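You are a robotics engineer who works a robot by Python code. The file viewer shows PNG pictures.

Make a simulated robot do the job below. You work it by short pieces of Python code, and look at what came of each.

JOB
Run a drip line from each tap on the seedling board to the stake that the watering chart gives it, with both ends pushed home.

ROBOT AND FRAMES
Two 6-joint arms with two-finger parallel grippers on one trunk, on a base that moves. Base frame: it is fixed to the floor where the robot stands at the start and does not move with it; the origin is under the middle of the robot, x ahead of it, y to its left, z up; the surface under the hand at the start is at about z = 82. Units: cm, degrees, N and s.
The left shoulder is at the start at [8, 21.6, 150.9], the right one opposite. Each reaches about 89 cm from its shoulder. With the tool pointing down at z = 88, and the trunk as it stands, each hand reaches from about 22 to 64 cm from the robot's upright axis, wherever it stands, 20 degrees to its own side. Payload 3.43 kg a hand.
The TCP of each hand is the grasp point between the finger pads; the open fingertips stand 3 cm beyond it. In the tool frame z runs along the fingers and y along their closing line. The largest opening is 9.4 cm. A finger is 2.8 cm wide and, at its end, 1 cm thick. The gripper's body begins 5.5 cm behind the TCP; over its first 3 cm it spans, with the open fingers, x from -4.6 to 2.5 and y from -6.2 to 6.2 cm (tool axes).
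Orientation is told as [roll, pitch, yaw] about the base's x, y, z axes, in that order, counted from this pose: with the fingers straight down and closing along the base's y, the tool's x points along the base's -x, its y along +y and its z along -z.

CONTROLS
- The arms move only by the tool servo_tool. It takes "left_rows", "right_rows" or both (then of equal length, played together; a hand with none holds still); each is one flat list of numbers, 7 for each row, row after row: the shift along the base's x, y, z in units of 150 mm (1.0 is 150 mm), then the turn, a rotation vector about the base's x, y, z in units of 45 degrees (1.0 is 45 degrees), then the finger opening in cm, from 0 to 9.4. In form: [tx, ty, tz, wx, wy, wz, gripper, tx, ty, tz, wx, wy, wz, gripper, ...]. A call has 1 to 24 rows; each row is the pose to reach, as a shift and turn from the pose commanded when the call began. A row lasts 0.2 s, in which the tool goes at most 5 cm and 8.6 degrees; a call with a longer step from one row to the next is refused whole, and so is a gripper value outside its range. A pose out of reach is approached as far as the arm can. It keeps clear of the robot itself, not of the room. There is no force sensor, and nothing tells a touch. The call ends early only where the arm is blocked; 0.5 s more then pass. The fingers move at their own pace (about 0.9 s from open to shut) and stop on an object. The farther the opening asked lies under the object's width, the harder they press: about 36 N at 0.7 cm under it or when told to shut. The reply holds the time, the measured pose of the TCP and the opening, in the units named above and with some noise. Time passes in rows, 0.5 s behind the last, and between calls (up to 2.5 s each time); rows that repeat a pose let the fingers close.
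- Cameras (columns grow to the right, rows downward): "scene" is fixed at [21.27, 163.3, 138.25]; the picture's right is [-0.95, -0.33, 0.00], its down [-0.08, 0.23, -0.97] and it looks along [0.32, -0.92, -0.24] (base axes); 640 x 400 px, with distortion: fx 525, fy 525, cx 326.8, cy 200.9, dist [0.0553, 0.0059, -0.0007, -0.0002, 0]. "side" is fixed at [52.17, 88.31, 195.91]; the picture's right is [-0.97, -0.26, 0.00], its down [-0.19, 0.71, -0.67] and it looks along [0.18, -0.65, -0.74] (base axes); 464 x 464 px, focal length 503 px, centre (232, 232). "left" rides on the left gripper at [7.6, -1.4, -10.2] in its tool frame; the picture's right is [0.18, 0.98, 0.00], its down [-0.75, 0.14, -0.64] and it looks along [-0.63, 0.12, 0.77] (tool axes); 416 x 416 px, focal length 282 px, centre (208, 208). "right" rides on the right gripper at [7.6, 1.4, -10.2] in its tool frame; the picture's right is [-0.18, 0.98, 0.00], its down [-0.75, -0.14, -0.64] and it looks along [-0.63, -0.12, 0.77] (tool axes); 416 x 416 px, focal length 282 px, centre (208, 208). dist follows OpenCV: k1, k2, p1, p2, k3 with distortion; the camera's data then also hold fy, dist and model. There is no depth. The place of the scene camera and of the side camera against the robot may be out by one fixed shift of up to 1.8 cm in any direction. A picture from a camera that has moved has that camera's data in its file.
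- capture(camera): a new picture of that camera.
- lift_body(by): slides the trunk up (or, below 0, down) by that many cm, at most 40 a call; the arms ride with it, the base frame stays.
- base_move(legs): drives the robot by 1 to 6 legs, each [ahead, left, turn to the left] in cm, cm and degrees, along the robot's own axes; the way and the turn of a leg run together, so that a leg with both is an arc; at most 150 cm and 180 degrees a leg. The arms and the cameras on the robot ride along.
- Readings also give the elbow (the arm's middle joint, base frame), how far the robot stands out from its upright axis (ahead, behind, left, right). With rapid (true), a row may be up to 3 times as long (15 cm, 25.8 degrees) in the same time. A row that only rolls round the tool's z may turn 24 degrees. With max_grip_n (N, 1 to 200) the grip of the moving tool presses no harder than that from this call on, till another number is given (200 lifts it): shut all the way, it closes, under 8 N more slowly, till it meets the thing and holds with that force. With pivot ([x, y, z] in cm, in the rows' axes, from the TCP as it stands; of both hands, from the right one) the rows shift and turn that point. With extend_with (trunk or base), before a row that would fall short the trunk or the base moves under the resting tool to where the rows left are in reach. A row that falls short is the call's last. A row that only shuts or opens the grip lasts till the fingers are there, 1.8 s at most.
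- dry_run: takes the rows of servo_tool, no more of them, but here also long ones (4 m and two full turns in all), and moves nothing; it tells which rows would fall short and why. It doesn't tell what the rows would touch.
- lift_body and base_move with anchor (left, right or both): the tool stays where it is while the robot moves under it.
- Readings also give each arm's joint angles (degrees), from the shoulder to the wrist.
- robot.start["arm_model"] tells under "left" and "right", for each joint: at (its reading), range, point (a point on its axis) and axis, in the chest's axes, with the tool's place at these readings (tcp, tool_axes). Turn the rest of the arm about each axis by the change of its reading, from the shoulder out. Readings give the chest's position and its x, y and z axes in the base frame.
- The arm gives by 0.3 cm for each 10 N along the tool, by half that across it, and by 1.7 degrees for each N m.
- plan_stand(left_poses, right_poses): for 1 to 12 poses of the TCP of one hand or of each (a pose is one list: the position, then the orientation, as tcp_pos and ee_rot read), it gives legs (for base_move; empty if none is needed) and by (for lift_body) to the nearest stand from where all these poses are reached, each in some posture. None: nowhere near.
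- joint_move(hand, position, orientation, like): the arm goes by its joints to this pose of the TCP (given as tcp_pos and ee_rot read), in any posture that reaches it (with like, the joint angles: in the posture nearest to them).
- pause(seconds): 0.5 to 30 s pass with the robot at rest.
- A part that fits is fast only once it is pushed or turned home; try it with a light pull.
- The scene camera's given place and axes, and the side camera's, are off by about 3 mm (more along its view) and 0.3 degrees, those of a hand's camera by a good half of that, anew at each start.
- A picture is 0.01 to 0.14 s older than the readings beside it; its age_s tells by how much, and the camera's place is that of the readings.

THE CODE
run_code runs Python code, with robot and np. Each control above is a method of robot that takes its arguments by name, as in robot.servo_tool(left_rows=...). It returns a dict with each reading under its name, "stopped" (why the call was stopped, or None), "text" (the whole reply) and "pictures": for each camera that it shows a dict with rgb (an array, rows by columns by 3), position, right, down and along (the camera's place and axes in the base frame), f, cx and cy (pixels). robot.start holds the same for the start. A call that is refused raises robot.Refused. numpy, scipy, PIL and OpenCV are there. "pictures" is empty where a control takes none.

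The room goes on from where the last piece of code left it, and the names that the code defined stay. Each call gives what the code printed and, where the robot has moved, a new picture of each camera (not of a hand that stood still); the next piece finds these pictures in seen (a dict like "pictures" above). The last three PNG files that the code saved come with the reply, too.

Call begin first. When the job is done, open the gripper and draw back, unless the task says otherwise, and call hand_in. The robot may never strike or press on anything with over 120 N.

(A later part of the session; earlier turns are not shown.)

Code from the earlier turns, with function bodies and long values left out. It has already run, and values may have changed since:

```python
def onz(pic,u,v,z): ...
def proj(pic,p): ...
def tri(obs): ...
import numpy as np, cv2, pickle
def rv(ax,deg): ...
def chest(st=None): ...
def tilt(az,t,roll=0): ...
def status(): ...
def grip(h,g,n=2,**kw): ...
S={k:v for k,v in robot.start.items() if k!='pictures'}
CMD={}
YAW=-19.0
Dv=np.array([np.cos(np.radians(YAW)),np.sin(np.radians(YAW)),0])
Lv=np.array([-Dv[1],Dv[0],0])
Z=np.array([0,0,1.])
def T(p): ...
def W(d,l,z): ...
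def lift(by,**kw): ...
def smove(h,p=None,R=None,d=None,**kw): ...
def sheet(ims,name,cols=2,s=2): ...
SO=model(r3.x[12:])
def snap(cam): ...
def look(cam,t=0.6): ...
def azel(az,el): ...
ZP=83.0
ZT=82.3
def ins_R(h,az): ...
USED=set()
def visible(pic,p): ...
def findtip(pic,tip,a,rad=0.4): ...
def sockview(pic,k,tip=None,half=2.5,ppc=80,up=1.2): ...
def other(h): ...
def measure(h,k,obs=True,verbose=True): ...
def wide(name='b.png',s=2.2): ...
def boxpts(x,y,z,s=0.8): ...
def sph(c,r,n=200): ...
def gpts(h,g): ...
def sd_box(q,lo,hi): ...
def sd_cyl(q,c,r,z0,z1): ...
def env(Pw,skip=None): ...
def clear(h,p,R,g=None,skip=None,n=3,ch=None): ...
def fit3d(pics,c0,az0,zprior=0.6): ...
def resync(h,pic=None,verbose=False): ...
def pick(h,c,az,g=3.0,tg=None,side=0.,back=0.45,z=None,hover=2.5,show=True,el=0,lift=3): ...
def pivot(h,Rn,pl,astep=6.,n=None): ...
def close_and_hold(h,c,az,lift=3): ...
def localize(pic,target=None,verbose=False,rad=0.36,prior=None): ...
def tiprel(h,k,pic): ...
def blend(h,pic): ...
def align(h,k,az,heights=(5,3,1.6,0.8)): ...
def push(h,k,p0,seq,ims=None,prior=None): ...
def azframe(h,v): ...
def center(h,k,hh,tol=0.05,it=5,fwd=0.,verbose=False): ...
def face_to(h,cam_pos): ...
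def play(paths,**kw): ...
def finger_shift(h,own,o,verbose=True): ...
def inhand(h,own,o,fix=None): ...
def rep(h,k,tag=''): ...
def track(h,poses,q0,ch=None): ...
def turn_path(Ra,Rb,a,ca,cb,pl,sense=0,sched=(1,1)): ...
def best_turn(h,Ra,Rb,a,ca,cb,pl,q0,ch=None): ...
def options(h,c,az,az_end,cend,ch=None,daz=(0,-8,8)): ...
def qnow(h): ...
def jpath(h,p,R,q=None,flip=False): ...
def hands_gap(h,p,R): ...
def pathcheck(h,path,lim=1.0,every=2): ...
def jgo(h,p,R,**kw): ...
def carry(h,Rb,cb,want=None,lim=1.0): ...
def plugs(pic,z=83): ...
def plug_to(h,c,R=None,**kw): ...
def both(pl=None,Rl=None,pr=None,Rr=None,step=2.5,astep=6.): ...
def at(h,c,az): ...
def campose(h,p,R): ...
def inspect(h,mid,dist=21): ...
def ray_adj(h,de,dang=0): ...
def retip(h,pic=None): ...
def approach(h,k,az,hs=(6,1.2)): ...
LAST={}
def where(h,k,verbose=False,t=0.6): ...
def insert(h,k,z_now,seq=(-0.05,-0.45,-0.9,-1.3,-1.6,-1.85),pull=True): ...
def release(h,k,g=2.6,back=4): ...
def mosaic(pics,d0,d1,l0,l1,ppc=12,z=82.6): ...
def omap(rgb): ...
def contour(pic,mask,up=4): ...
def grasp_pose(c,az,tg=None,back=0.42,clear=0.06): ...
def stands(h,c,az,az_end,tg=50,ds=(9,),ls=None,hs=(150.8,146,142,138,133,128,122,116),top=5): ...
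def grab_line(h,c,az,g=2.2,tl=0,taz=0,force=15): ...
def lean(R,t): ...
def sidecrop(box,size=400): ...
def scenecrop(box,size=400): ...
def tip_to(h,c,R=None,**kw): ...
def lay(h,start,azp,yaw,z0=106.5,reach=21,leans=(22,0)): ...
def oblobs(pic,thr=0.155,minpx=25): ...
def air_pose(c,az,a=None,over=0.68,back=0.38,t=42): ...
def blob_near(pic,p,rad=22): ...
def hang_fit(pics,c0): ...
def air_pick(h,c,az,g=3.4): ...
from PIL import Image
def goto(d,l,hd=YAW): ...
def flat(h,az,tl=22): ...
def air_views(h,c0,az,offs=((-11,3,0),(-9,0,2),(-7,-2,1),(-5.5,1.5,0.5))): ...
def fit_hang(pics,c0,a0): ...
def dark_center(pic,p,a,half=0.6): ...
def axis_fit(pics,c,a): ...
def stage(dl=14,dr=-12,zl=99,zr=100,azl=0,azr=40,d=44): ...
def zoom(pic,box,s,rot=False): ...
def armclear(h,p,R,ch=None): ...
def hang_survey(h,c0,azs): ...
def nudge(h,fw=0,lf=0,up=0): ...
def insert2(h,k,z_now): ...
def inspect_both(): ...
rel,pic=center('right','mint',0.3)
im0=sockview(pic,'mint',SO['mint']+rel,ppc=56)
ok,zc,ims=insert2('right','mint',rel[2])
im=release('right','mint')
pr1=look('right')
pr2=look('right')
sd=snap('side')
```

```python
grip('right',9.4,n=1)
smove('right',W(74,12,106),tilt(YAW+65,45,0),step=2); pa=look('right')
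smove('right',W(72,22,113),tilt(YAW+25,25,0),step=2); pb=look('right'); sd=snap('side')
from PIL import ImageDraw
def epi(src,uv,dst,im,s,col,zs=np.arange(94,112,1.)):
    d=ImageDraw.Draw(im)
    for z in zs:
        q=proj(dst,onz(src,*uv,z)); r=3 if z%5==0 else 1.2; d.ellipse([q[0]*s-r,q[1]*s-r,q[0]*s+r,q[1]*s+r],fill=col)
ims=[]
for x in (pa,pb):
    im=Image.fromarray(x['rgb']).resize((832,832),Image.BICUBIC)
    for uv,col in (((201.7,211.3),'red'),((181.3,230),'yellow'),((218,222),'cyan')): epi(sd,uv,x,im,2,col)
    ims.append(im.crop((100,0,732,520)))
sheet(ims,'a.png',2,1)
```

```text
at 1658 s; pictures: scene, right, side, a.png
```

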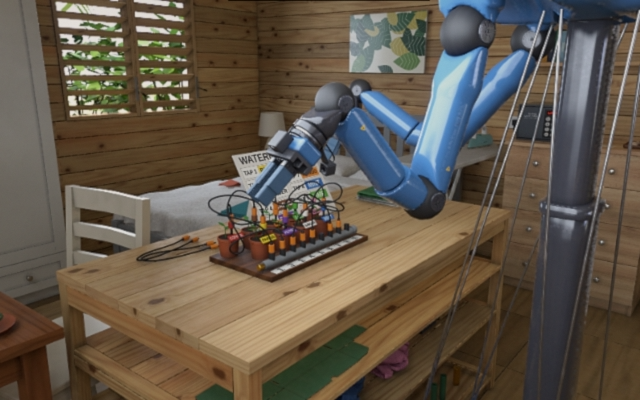

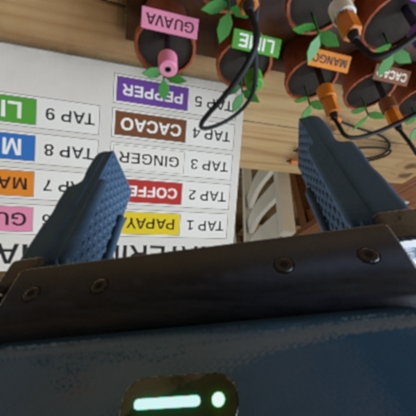

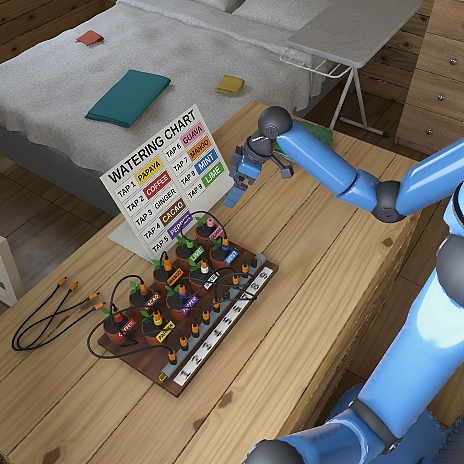

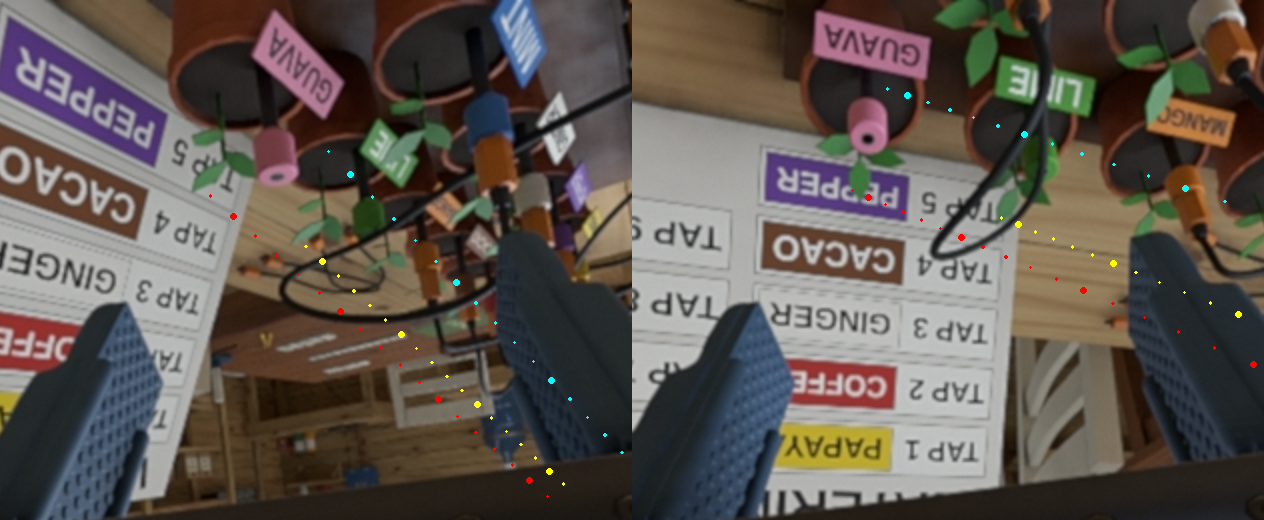

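```python
A_=onz(sd,201.7,211.3,99.8); B_=onz(sd,218,222,100.5); C_=onz(sd,181.3,230,95.5); print(T(A_),T(B_),T(C_))
print(T(tri([(pa,(100+284)/2,290/2),(pb,(100+935-632)/2,252/2)])[0]))
for az,t in ((-5,35),(5,35),(5,45)):
    R=tilt(YAW+az,t,0); p=A_-R[:,2]*1.5; print(az,t,armclear('right',p,R),clear('right',p,R,5.0))
```

```text
[80.73 26.04 99.8 ] [ 74.42  27.37 100.5 ] [83.77 31.56 95.5 ]
[83.72 25.86 98.13]
-5 35 ([-23.0, 36.0, 0.0, 58.0, -17.0, -64.0, 31.0], 43, 'elbow', [39.0, 15.0, 119.0], 'wrist', [68.0, 27.0, 118.0], 'mint', 15.8) [(3.3, 'finger', 'guava'), (3.4, 'finger', 'lime'), (5.9, 'finger', 'pot guava')]
5 35 ([-21.0, 35.0, 0.0, 61.0, -10.0, -62.0, 18.0], 46, 'elbow', [38.0, 14.0, 118.0], 'wrist', [68.0, 25.0, 118.0], 'mint', 15.8) [(3.3, 'finger', 'guava'), (3.4, 'finger', 'lime'), (5.8, 'finger', 'pot lime')]
5 45 ([-22.0, 29.0, 0.0, 66.0, -15.0, -52.0, 21.0], 51, 'elbow', [36.0, 13.0, 116.0], 'wrist', [65.0, 25.0, 115.0], 'mint', 14.0) [(3.3, 'finger', 'guava'), (3.4, 'finger', 'lime'), (4.9, 'cam', 'mint')]
at 1658 s; pictures: none, as the robot has not moved
```

```python
G=W(81.5,25.9,99.5); R=tilt(YAW-5,35,0); p=G-R[:,2]*1.6
grip('right',5.0,n=1)
smove('right',p+Z*5-Dv*1,R,step=2); resync('right'); smove('right',p,R,step=1.2); a=look('right'); s0=sidecrop((150,160,290,300),416)
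gap=grip('right',0,n=5,max_grip_n=6); b=look('right'); print(gap,S['right_finger_gap'])
sheet([Image.fromarray(a['rgb']),s0,Image.fromarray(b['rgb'])],'a.png',3,1)
```

```text
0.91 0.91
at 1668 s; pictures: scene, right, side, a.png
```

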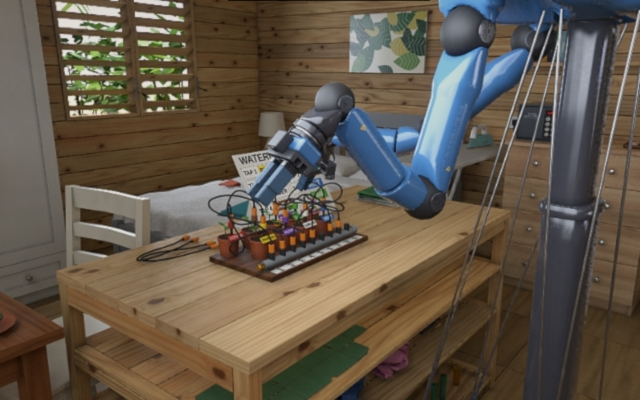

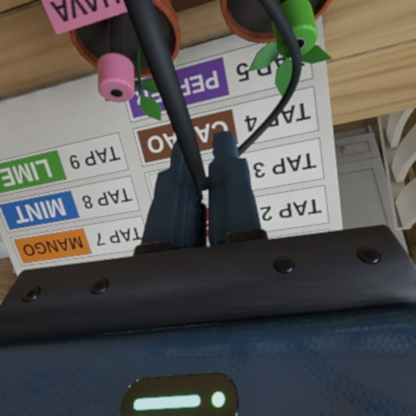

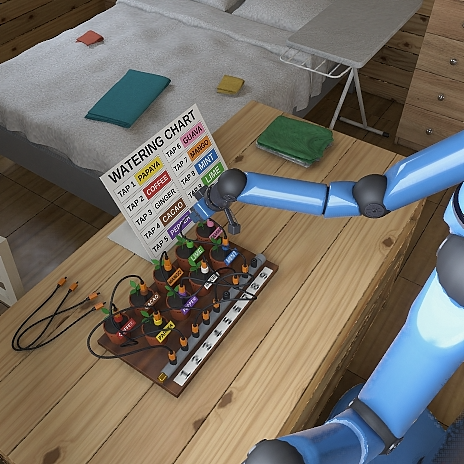

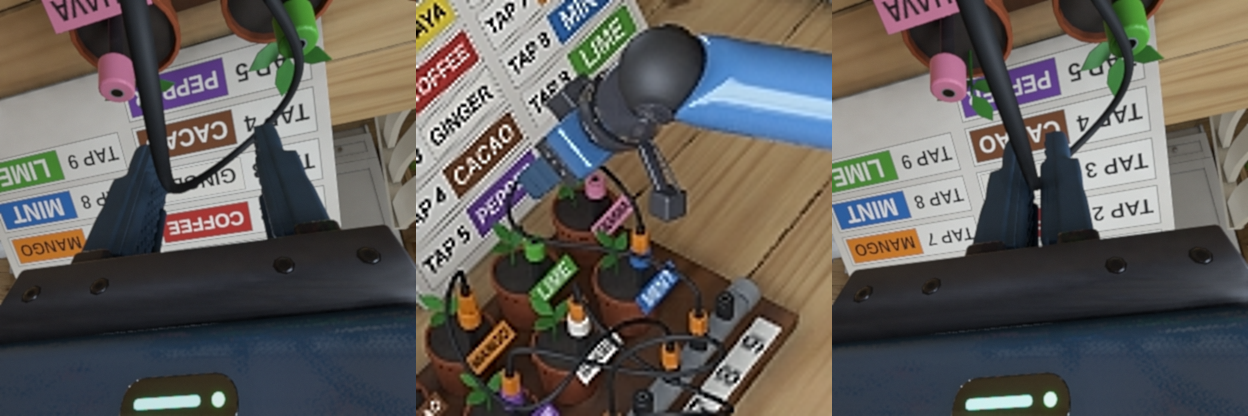

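```python
print(grip('right',0,n=4)); ims=[]
def hold_to(h,G,az,t,k=1.6):
    R=tilt(YAW+az,t,0); p=np.array(G)-R[:,2]*k; print(clear(h,p,R,n=1)); smove(h,p,R,step=1.5,astep=6.)
for d,l,z,az,t in ((79,27,105,10,38),(76,31,106.5,45,40),(71,35,105.5,80,40)):
    hold_to('right',W(d,l,z),az,t); pr=look('right'); ims.append(sidecrop((140,160,310,330),500))
print(S['right_finger_gap'])
sheet(ims,'a.png',3,1)
```

```text
0.91
[(8.0, 'finger', 'mint')]
[(8.4, 'finger', 'ginger')]
[(6.1, 'finger', 'ginger')]
0.91
at 1675 s; pictures: scene, right, side, a.png
```

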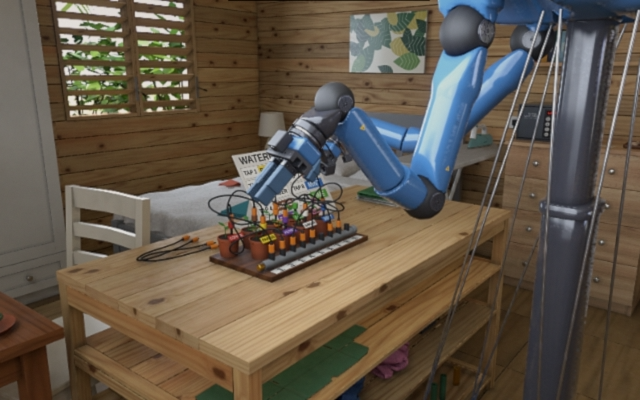

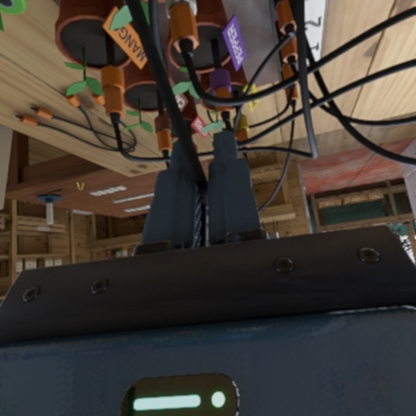

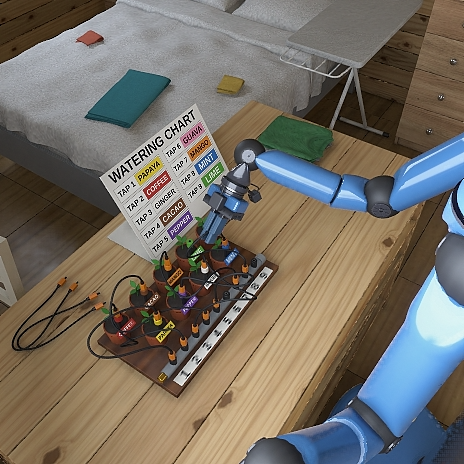

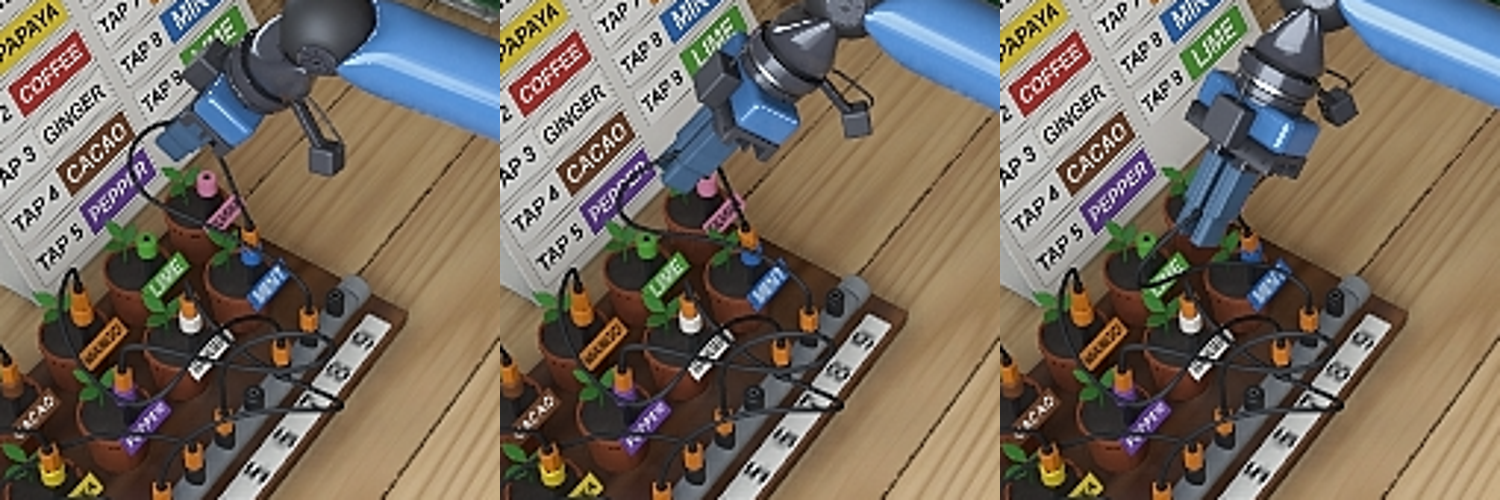

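```python
ims=[]
hold_to('right',W(66.5,35.5,104.5),98,40); look('right'); ims.append(sidecrop((140,160,310,330),500))
grip('right',4.5,n=2,max_grip_n=200); look('right'); ims.append(sidecrop((140,160,310,330),500))
smove('right',d=Z*8-Lv*3,step=1.5); smove('right',W(72,10,110),tilt(YAW+70,45,0),step=2); pr=look('right'); ims.append(sidecrop((140,160,310,330),500))
sheet(ims,'a.png',3,1)
```

```text
[(6.2, 'finger', 'ginger')]
at 1684 s; pictures: scene, right, side, a.png
```

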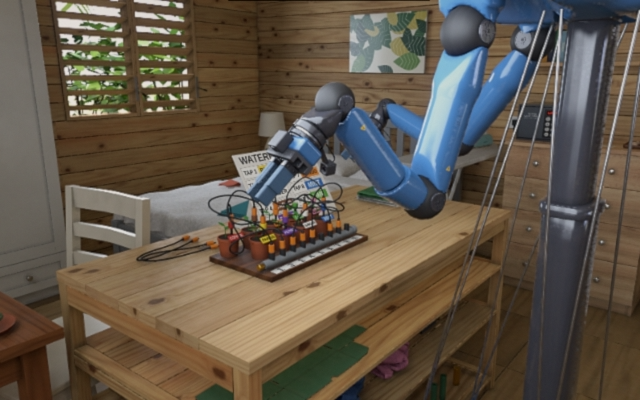

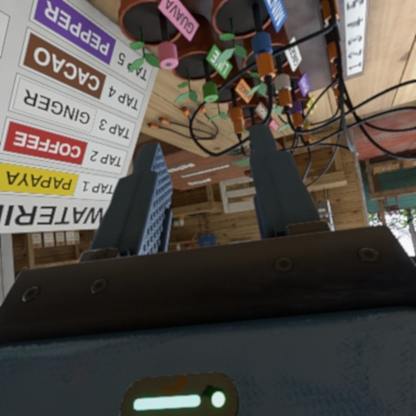

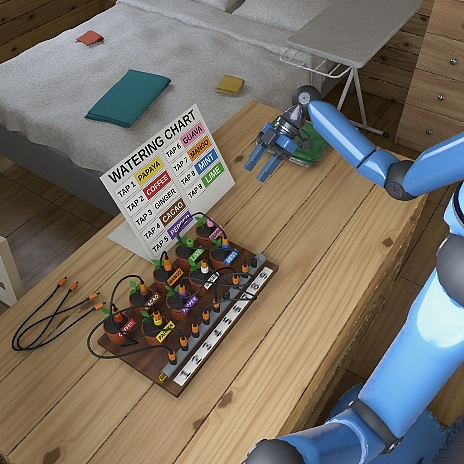

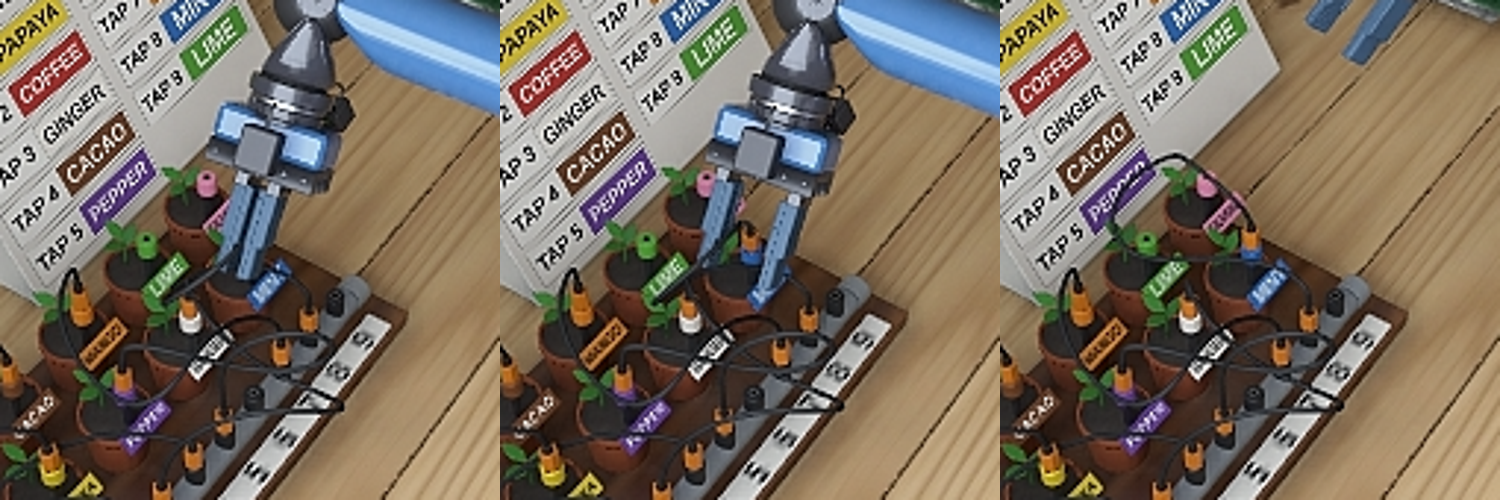

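```python
grip('right',9.4,n=1); smove('right',W(79,12,102),tilt(YAW+82,42,0),step=2); pa=look('right')
zoom(pa,(108,40,328,240),4,True).save('a.png')
smove('right',W(60,8,116),tilt(YAW+30,50,0),step=2.5); grip('right',2.6,n=1)
lift(4); resync('left'); resync('right')
goto(4,85)
b=T(np.r_[S['robot x, y, heading'][:2],0]); print(T(CMD['left'][0]))
pl=look('left')
```

```text
base [31.22, 78.71, -19.5] [ 3.89 84.59  0.  ]
[ 28.59 152.   121.87]
at 1700 s; pictures: scene, right, left, side, a.png
```

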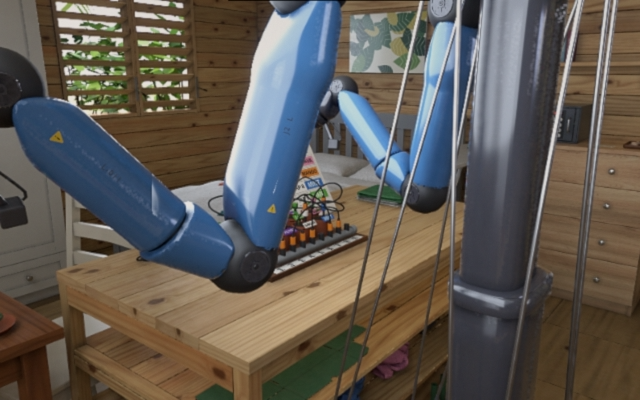

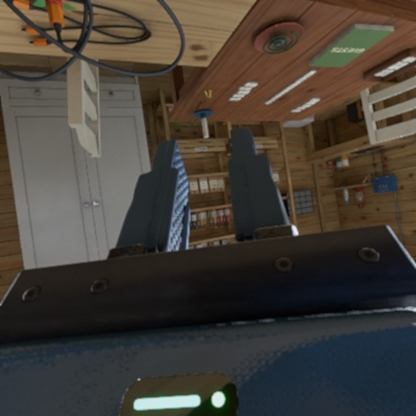

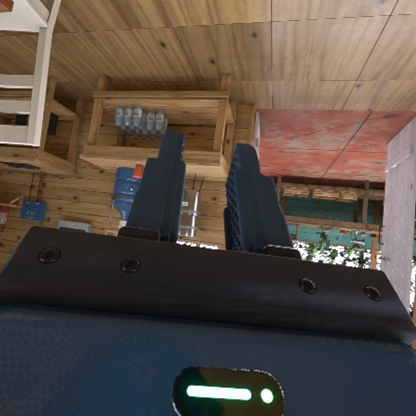

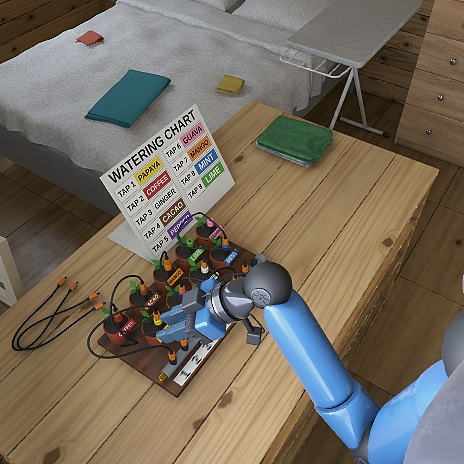

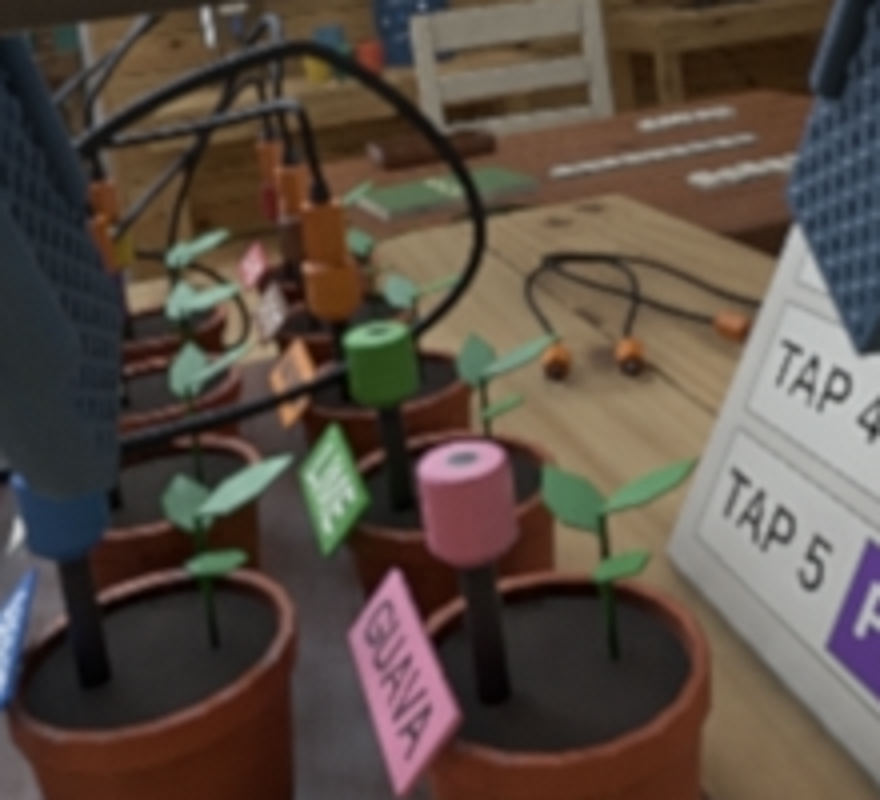

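```python
pics=[]
for d,l,z,az,t in ((45,140,122,50,15),(62,118,122,25,15)):
    R=tilt(YAW+az,t,0); print(armclear('left',W(d,l,z),R)); jgo('left',W(d,l,z),R); grip('left',9.4,n=1); pics.append(look('left'))
sheet([Image.fromarray(x['rgb']).resize((832,832),Image.BICUBIC).crop((0,0,832,520)) for x in pics],'a.png',2,1)
```

```text
([46.0, 26.0, 0.0, 116.0, -1.0, -127.0, 4.0], -12, 'elbow', [26.0, 120.0, 119.0], 'wrist', [42.0, 136.0, 142.0], 'table', 36.5)
Traceback (most recent call last):
  File "code178", line 3, in <module>
    R=tilt(YAW+az,t,0); print(armclear('left',W(d,l,z),R)); jgo('left',W(d,l,z),R); grip('left',9.4,n=1); pics.append(look('left'))
                                                            ~~~^^^^^^^^^^^^^^^^^^^
  File "code52", line 24, in jgo
    path=jpath(h,p,R); pathcheck(h,path,**kw); return play({h:path})
  File "code52", line 5, in jpath
    if not s or s[0][1]<0: raise Exception(f'no solution {ik(h,p,R)}')
                           ^^^^^^^^^^^^^^^^^^^^^^^^^^^^^^^^^^^^^^^^^^^
Exception: no solution [(array([  46.03,   26.19,    0.  ,  115.92,   -1.49, -127.16,    3.55]), np.float64(-12.157512208816968)), (array([  46.03,   26.19,    0.  ,  115.92,  178.51,  127.16, -176.45]), np.float64(-14.509257925621029))]
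at 1700 s; pictures: none, as the robot has not moved
```

```python
pics=[]
for d,l,z,az,t in ((50,132,125,60,42),(62,115,125,35,42)):
    R=tilt(YAW+az,t,180); print(armclear('left',W(d,l,z),R)); jgo('left',W(d,l,z),R); grip('left',9.4,n=1); pics.append(look('left'))
sheet([Image.fromarray(x['rgb']).resize((832,832),Image.BICUBIC).crop((0,0,832,520)) for x in pics],'a.png',2,1)
```

```text
([25.0, 15.0, 0.0, 131.0, -24.0, -108.0, -160.0], 7, 'elbow', [24.0, 112.0, 116.0], 'wrist', [43.0, 120.0, 140.0], 'table', 30.6)
left path: clear (31.6, 'arm', 'table') hands 37.4 tip z min 118.8
([2.0, 21.0, 0.0, 122.0, -23.0, -105.0, -160.0], 10, 'elbow', [29.0, 107.0, 117.0], 'wrist', [51.0, 107.0, 140.0], 'table', 29.6)
left path: clear (30.5, 'arm', 'table') hands 33.4 tip z min 121.8
at 1712 s; pictures: scene, left, side, a.png
```

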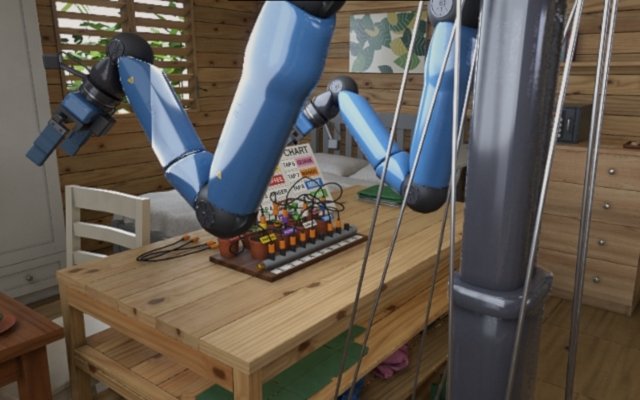

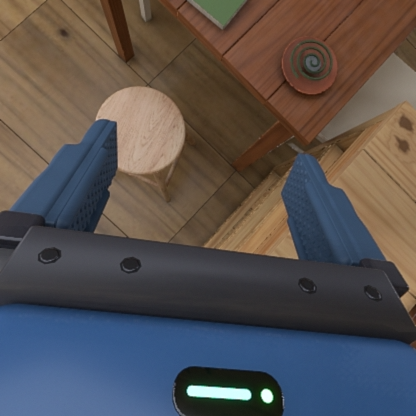

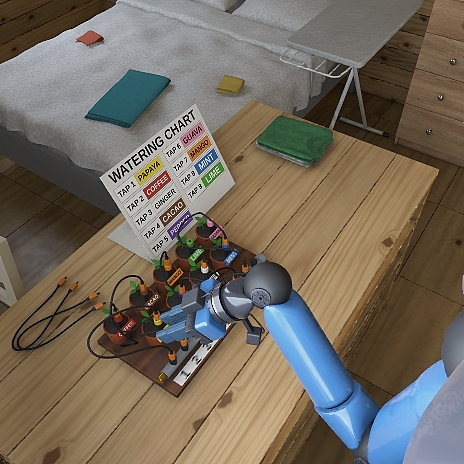

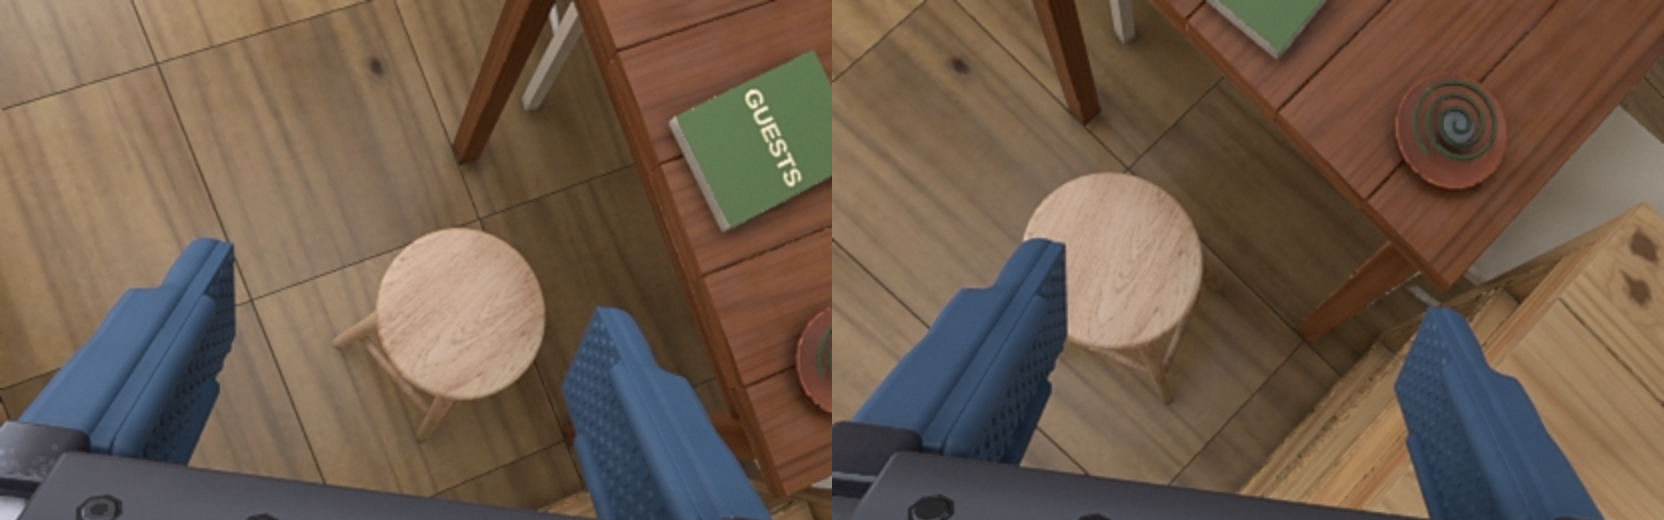

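```python
a,b=pics
def tp(ua,va,ub,vb): 
    p,e=tri([(a,ua/2,va/2),(b,(ub-832)/2,vb/2)]); return T(p).round(1)
print('stool top',tp(461,313,1113,260))
print('stool feet',[T(onz(a,u/2,v/2,0)).round() for u,v in ((336,346),(420,440))],[T(onz(b,(u-832)/2,v/2,0)).round() for u,v in ((1170,400),(1220,282))])
print('red corner',tp(780,497,1448,288),'legs',T(onz(a,232,81,0)).round(),T(onz(b,(1305-832)/2,170,0)).round())
print('table back-left corner',T(onz(b,(1643-832)/2,101,ZT)).round(1))
jgo('left',W(78,82,116),tilt(YAW-25,58,180)); pc=look('left'); print(plugs(pc))
Image.fromarray(pc['rgb']).resize((1040,1040),Image.BICUBIC).crop((0,0,1040,680)).save('a.png')
```

```text
stool top [ 73.7 143.   43.3]
stool feet [array([ 53., 152.,   0.]), array([ 64., 123.,   0.])] [array([ 65., 123.,   0.]), array([ 94., 134.,   0.])]
red corner [ 95.4 103.5  72.9] legs [100. 183.   0.] [ 99. 109.   0.]
table back-left corner [113.5  95.7  82.3]
Traceback (most recent call last):
  File "code180", line 8, in <module>
    jgo('left',W(78,82,116),tilt(YAW-25,58,180)); pc=look('left'); print(plugs(pc))
    ~~~^^^^^^^^^^^^^^^^^^^^^^^^^^^^^^^^^^^^^^^^^
  File "code52", line 24, in jgo
    path=jpath(h,p,R); pathcheck(h,path,**kw); return play({h:path})
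  File "code52", line 5, in jpath
    if not s or s[0][1]<0: raise Exception(f'no solution {ik(h,p,R)}')
                           ^^^^^^^^^^^^^^^^^^^^^^^^^^^^^^^^^^^^^^^^^^^
Exception: no solution [(array([-18.02,  30.17,   0.  ,  78.11,   6.96, -50.65, 172.21]), np.float64(-0.20710837101870538)), (array([ -18.02,   30.17,    0.  ,   78.11, -173.04,   50.65,   -7.79]), np.float64(-9.03967289074771))]
at 1712 s; pictures: none, as the robot has not moved
```

```python
def try_pose(h,cands):
    for p,R in cands:
        a=armclear(h,p,R)
        print(T(p).round(),a)
        if a and a[1]>3: return p,R
pp=try_pose('left',[(W(82,84,112),tilt(YAW-12,55,180)),(W(82,84,112),tilt(YAW-5,55,180))])
jgo('left',*pp); pc=look('left'); print(plugs(pc))
Image.fromarray(pc['rgb']).resize((1040,1040),Image.BICUBIC).crop((0,0,1040,680)).save('a.png')
```

```text
[ 82.  84. 112.] ([-19.0, 36.0, 0.0, 62.0, -9.0, -44.0, -169.0], 3, 'elbow', [35.0, 98.0, 123.0], 'wrist', [66.0, 87.0, 124.0], 'table', 33.3)
[ 82.  84. 112.] ([-21.0, 37.0, 0.0, 60.0, -19.0, -45.0, -157.0], 15, 'elbow', [36.0, 97.0, 123.0], 'wrist', [65.0, 85.0, 124.0], 'table', 33.7)
left path: clear (21.3, 'finger', 'coffee') hands 14.7 tip z min 109.1
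[([113.0, 106.6, 83.0], 8941), ([107.9, 55.8, 83.0], 120), ([99.4, 100.8, 83.0], 101), ([103.9, 55.3, 83.0], 111), ([97.3, 54.6, 83.0], 162), ([92.2, 107.1, 83.0], 171), ([93.7, 55.8, 83.0], 135), ([83.5, 48.4, 83.0], 606), ([76.3, 47.6, 83.0], 67)]
at 1715 s; pictures: scene, left, side, a.png
```

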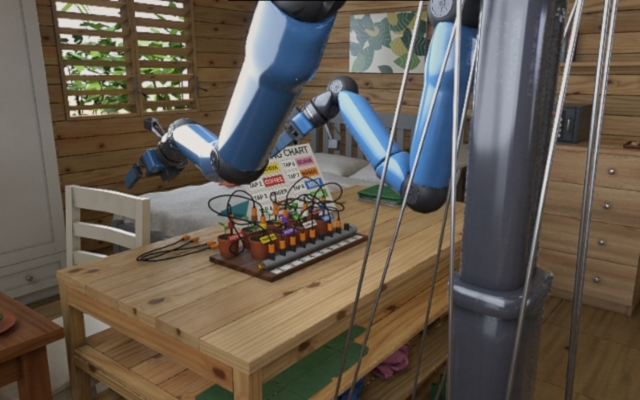

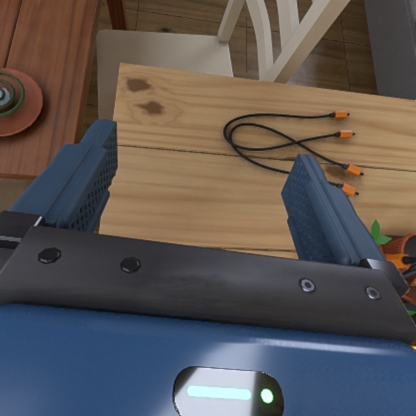

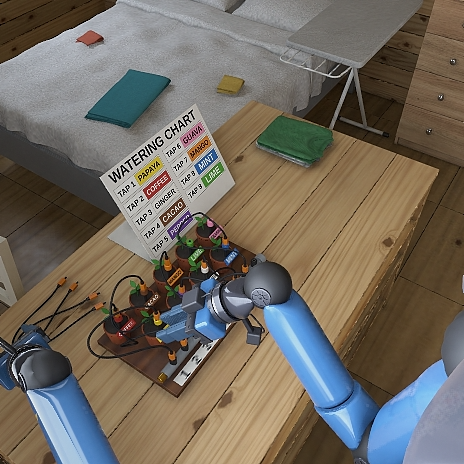

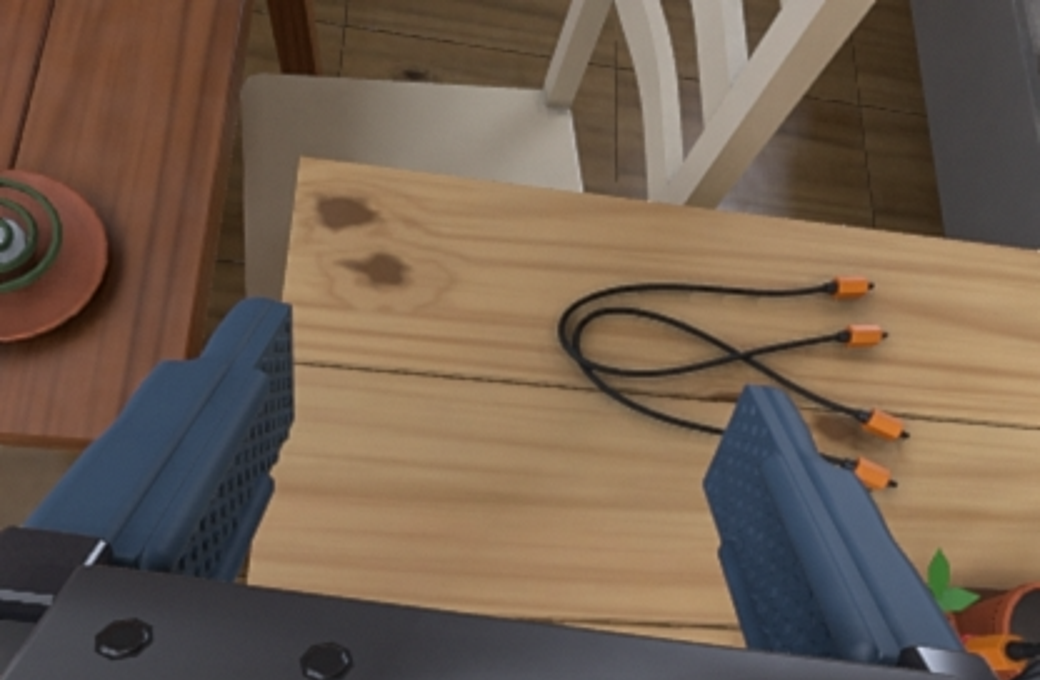

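```python
pp=try_pose('left',[(W(86,74,104),tilt(YAW-12,58,180)),(W(84,74,106),tilt(YAW-12,58,180)),(W(82,74,108),tilt(YAW-12,58,180))])
print(clear('left',*pp))
```

```text
[ 86.  74. 104.] None
[ 84.  74. 106.] None
[ 82.  74. 108.] ([-28.0, 48.0, 0.0, 31.0, -33.0, -26.0, -141.0], 16, 'elbow', [38.0, 92.0, 128.0], 'wrist', [65.0, 78.0, 119.0], 'papaya', 26.4)
[(10.9, 'finger', 'coffee'), (14.8, 'finger', 'pot coffee'), (15.5, 'body', 'coffee')]
at 1715 s; pictures: none, as the robot has not moved
```

```python
def tv(pic,d0,d1,l0,l1,ppc=30,z=82.55):
    return mosaic([pic],d0,d1,l0,l1,ppc=ppc,z=z)
for hz in (104,108,112):
  for tg in (50,56):
    for az in (-10,0):
        ch=(W(9.3,66,hz),rv(Z,YAW)); p,R=grasp_pose(W(102,76.5,ZP),YAW+az,tg,0,0.03)
        print(hz,tg,az,armclear('left',p,R,ch),clear('left',p,R,2.0,ch=ch,n=1))
```

```text
104 50 -10 None [(3.0, 'body', 'table')]
104 50 0 None [(3.0, 'body', 'table')]
104 56 -10 ([-7.0, 68.0, 0.0, 34.0, 4.0, -46.0, 176.0], -4, 'elbow', [52.0, 83.0, 94.0], 'wrist', [84.0, 80.0, 97.0], 'table', 4.0) [(2.1, 'body', 'table')]
104 56 0 ([-10.0, 68.0, 0.0, 33.0, -11.0, -46.0, -167.0], 5, 'elbow', [52.0, 82.0, 94.0], 'wrist', [83.0, 77.0, 97.0], 'table', 4.5) [(2.1, 'body', 'table')]
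108 50 -10 None [(3.0, 'body', 'table')]
108 50 0 None [(3.0, 'body', 'table')]
108 56 -10 ([-7.0, 67.0, 0.0, 28.0, 4.0, -40.0, 175.0], -3, 'elbow', [52.0, 83.0, 97.0], 'wrist', [84.0, 80.0, 97.0], 'table', 7.6) [(2.1, 'body', 'table')]
108 56 0 ([-10.0, 68.0, 0.0, 26.0, -12.0, -39.0, -165.0], 7, 'elbow', [52.0, 82.0, 98.0], 'wrist', [83.0, 77.0, 97.0], 'table', 8.3) [(2.1, 'body', 'table')]
112 50 -10 None [(3.0, 'body', 'table')]
112 50 0 None [(3.0, 'body', 'table')]
112 56 -10 None [(2.1, 'body', 'table')]
112 56 0 None [(2.1, 'body', 'table')]
at 1715 s; pictures: none, as the robot has not moved
```

```python
b=T(np.r_[S['robot x, y, heading'][:2],0])
smove('right',W(56,b[1]-24,124),tilt(YAW,52,0),step=2.5)
pp=(W(b[0]+10,b[1]-74,126),tilt(YAW-85,55,0)); print(armclear('right',*pp)); jgo('right',*pp)
smove('left',W(82,90,130),tilt(YAW+5,58,180),step=2.5)
goto(9.3,66)
ch=(W(9.3,66,108),rv(Z,YAW)); p,R=grasp_pose(W(102,76.5,ZP),YAW+5,56,0,0.03); ph=p+Z*13-Dv*7+Lv*1; print(armclear('left',ph,R,ch),armclear('right',CMD['right'][0]-Z*42,CMD['right'][1],ch))
dz=chest()[0][2]-108; jgo('left',ph+Z*dz,R); status()
```

```text
([88.0, 15.0, 0.0, 126.0, 3.0, -85.0, -3.0], 19, 'elbow', [12.0, 50.0, 116.0], 'wrist', [12.0, 27.0, 138.0], 'table', 33.7)
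right path: clear (27.4, 'finger', 'papaya') hands 20.5 tip z min 121.1
base [30.39, 59.83, -19.1] [ 9.26 66.46  0.  ]
resync right [-0.24  0.14  0.21] 0.26
([-11.0, 59.0, 0.0, 69.0, -14.0, -74.0, -167.0], 5, 'elbow', [50.0, 81.0, 93.0], 'wrist', [76.0, 76.0, 110.0], 'table', 3.1) ([89.0, 14.0, 0.0, 127.0, 3.0, -85.0, -3.0], 18, 'elbow', [18.0, 32.0, 74.0], 'wrist', [18.0, 9.0, 96.0], 'table', 11.0)
left path: clear (34.5, 'finger', 'coffee') hands 43.6 tip z min 129.6
left [113.37  42.63 139.96] [  0.5  56.5 166.8] gap 9.41 q [ -11.5   58.9    0.    69.9  -14.7  -74.1 -166. ] err [-0.03 -0.13 -0.08] 0.69
right [ 16.15 -13.52 126.08] [   0.1  -54.9 -103.6] gap 2.62 q [ 88.3  14.5   0.  125.8   3.4 -85.3  -2.6] err [ 0.03 -0.07  0.05] 0.15
chest [30.54, 59.89, 149.87] base [30.35, 59.85, -19.1] t 1730.9
at 1731 s; pictures: scene, right, left, side
```

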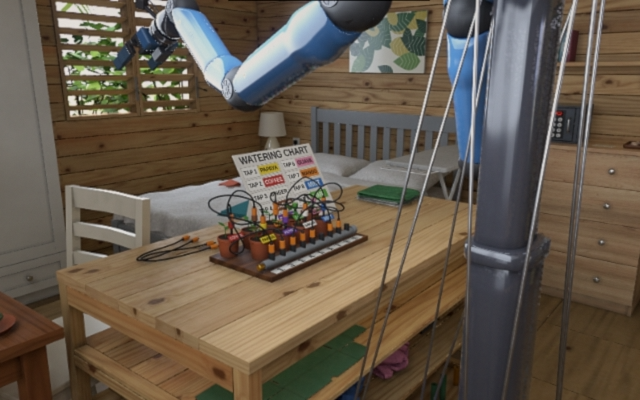

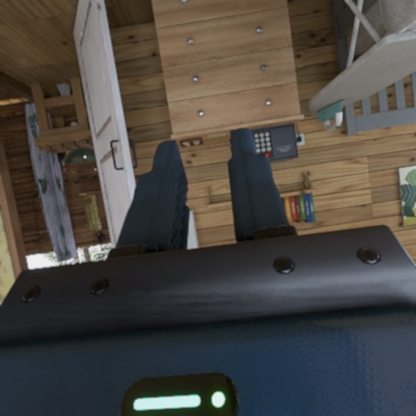

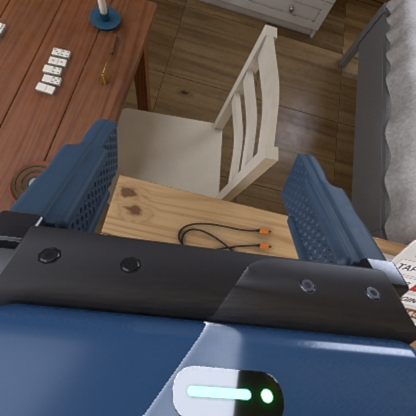

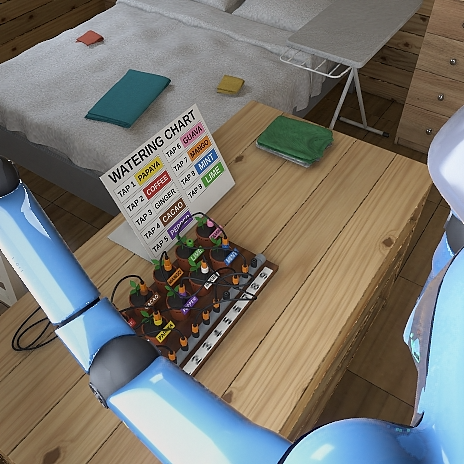

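```python
print('loop1',T(tri([(sd,88.5,343),(snap('scene'),209.5,201)])[0]))
smove('left',p+Z*(dz+3)-Dv*1.5,R,step=2); grip('left',3.4,n=1)
lift(-24); resync('left'); resync('right'); print(armclear('left',*CMD['left']))
lift(-10); resync('right'); pa=resync('left'); print(armclear('left',*CMD['left']),T(CMD['left'][0]))
Image.fromarray(pa['rgb']).resize((1248,1248),Image.BICUBIC).crop((200,200,1248,800)).save('a.png'); wide('w.png',2)
```

```text
loop1 [ 74.73  73.46 104.45]
([-11.0, 62.0, 0.0, 43.0, -17.0, -51.0, -160.0], 12, 'elbow', [51.0, 81.0, 113.0], 'wrist', [82.0, 75.0, 117.0], 'coffee', 19.7)
([-11.0, 63.0, 0.0, 42.0, -17.0, -51.0, -159.0], 13, 'elbow', [51.0, 81.0, 103.0], 'wrist', [82.0, 75.0, 107.0], 'coffee', 12.5) [98.7  76.25 96.02]
at 1742 s; pictures: scene, right, left, side, a.png, w.png
```

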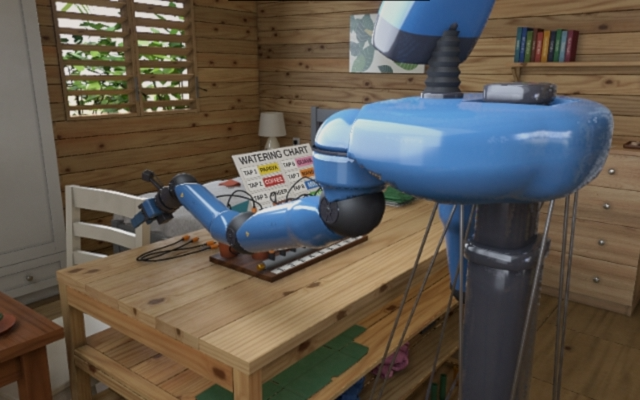

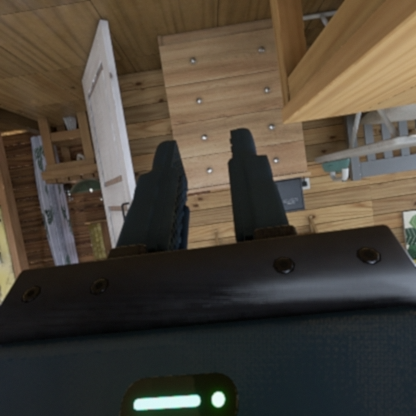

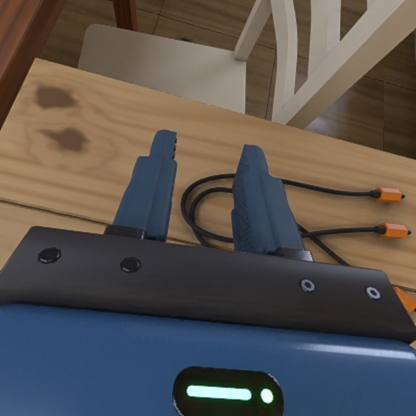

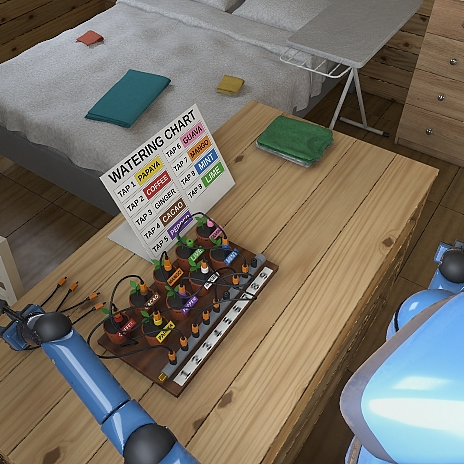

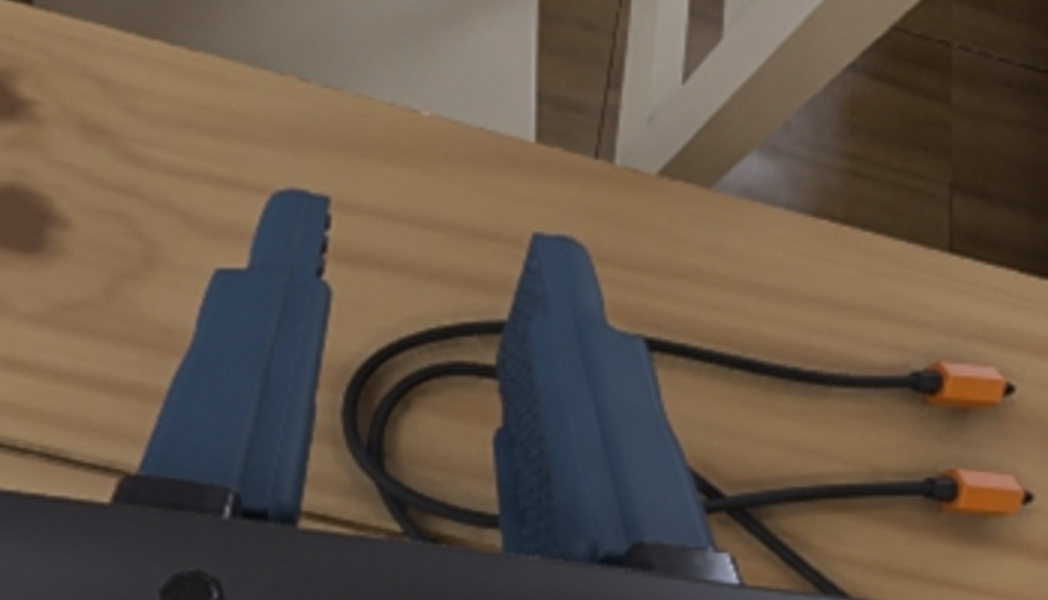

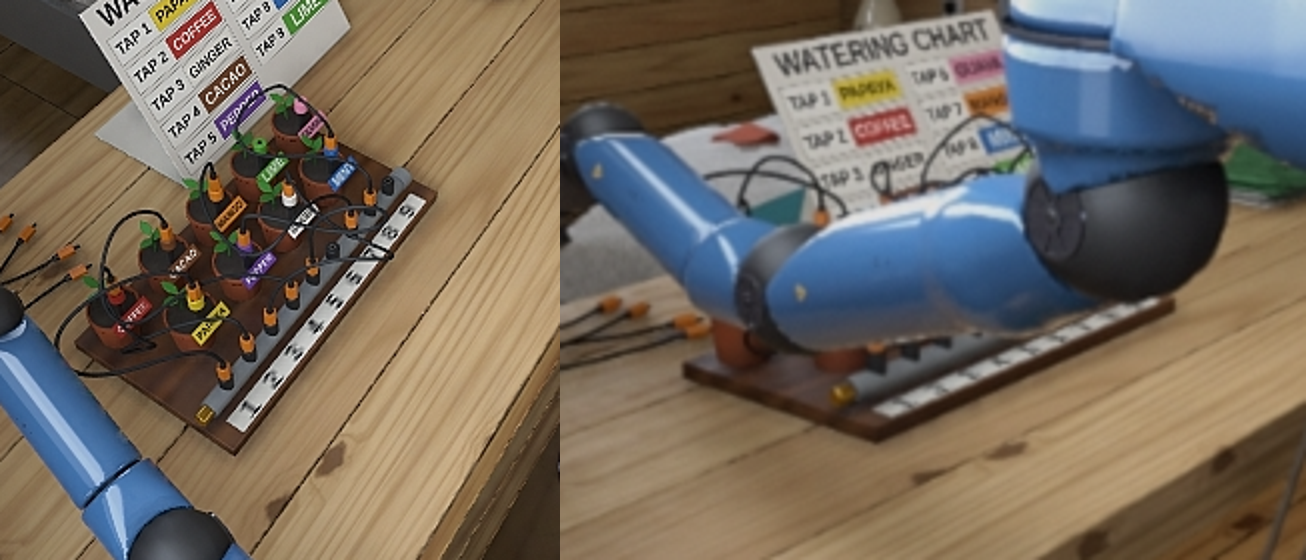

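```python
def pxw(pic,u,v,z=82.55): return T(onz(pic,(u+200)/3,(v+200)/3,z)).round(2)
for nm,pts in (('outer',[(400,343),(365,375),(351,410),(358,450),(390,485)]),('inner',[(420,377),(390,402),(376,440),(380,475),(410,525)])):
    print(nm,[pxw(pa,*q)[:2].tolist() for q in pts])
for d,l in ((102,77.3),(102.7,77.3)):
  for az in (0,5,10):
    p,R=grasp_pose(W(d,l,ZP),YAW+az,57,0,0.02); print(d,az,armclear('left',p,R,(chest()[0]-Z*8,chest()[1])))
print(chest()[0])
```

```text
outer [[104.83, 75.97], [103.47, 76.86], [102.22, 77.05], [100.99, 76.56], [100.12, 75.36]]
inner [[103.84, 75.11], [102.77, 75.89], [101.44, 76.08], [100.36, 75.72], [99.02, 74.5]]
102 0 ([-9.0, 65.0, 0.0, 32.0, -12.0, -41.0, -166.0], 6, 'elbow', [52.0, 83.0, 96.0], 'wrist', [83.0, 77.0, 96.0], 'table', 6.5)
102 5 ([-10.0, 67.0, 0.0, 28.0, -20.0, -41.0, -155.0], 13, 'elbow', [52.0, 82.0, 97.0], 'wrist', [83.0, 76.0, 96.0], 'table', 7.6)
102 10 ([-12.0, 72.0, 0.0, 17.0, -30.0, -39.0, -143.0], 2, 'elbow', [52.0, 81.0, 100.0], 'wrist', [83.0, 74.0, 96.0], 'pot coffee', 7.6)
102.7 0 ([-9.0, 70.0, 0.0, 23.0, -13.0, -36.0, -164.0], 8, 'elbow', [52.0, 82.0, 99.0], 'wrist', [84.0, 77.0, 96.0], 'table', 9.1)
102.7 5 None
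102.7 10 None
[ 30.59  59.97 115.93]
at 1742 s; pictures: none, as the robot has not moved
```

```python
p,R=grasp_pose(W(101.8,76.6,ZP),YAW+1,57,0,0.03)
lift(-7.5); resync('right'); resync('left'); print(T(CMD['left'][0]),T(p))
smove('left',p+Z*1.5,R,step=1); a=resync('left'); print(T(a['tool'][0]-p))
def mark(pic,pts,box=(150,100,270,220),s=5):
    im=Image.fromarray(pic['rgb']).crop(box); im=im.resize((im.width*s,im.height*s),Image.BICUBIC); d=ImageDraw.Draw(im)
    for q in pts:
        u,v=(proj(pic,q)-box[:2])*s; d.ellipse([u-3,v-3,u+3,v+3],outline='lime')
    return im
mark(a,[W(101.8,76.6,82.55),W(102.2,77.05,82.55),W(101.44,76.08,82.55)]).save('a.png')
```

```text
[98.65 76.35 88.61] [100.05  76.57  85.14]
[-0.03  0.02  1.52]
at 1747 s; pictures: scene, right, left, side, a.png
```

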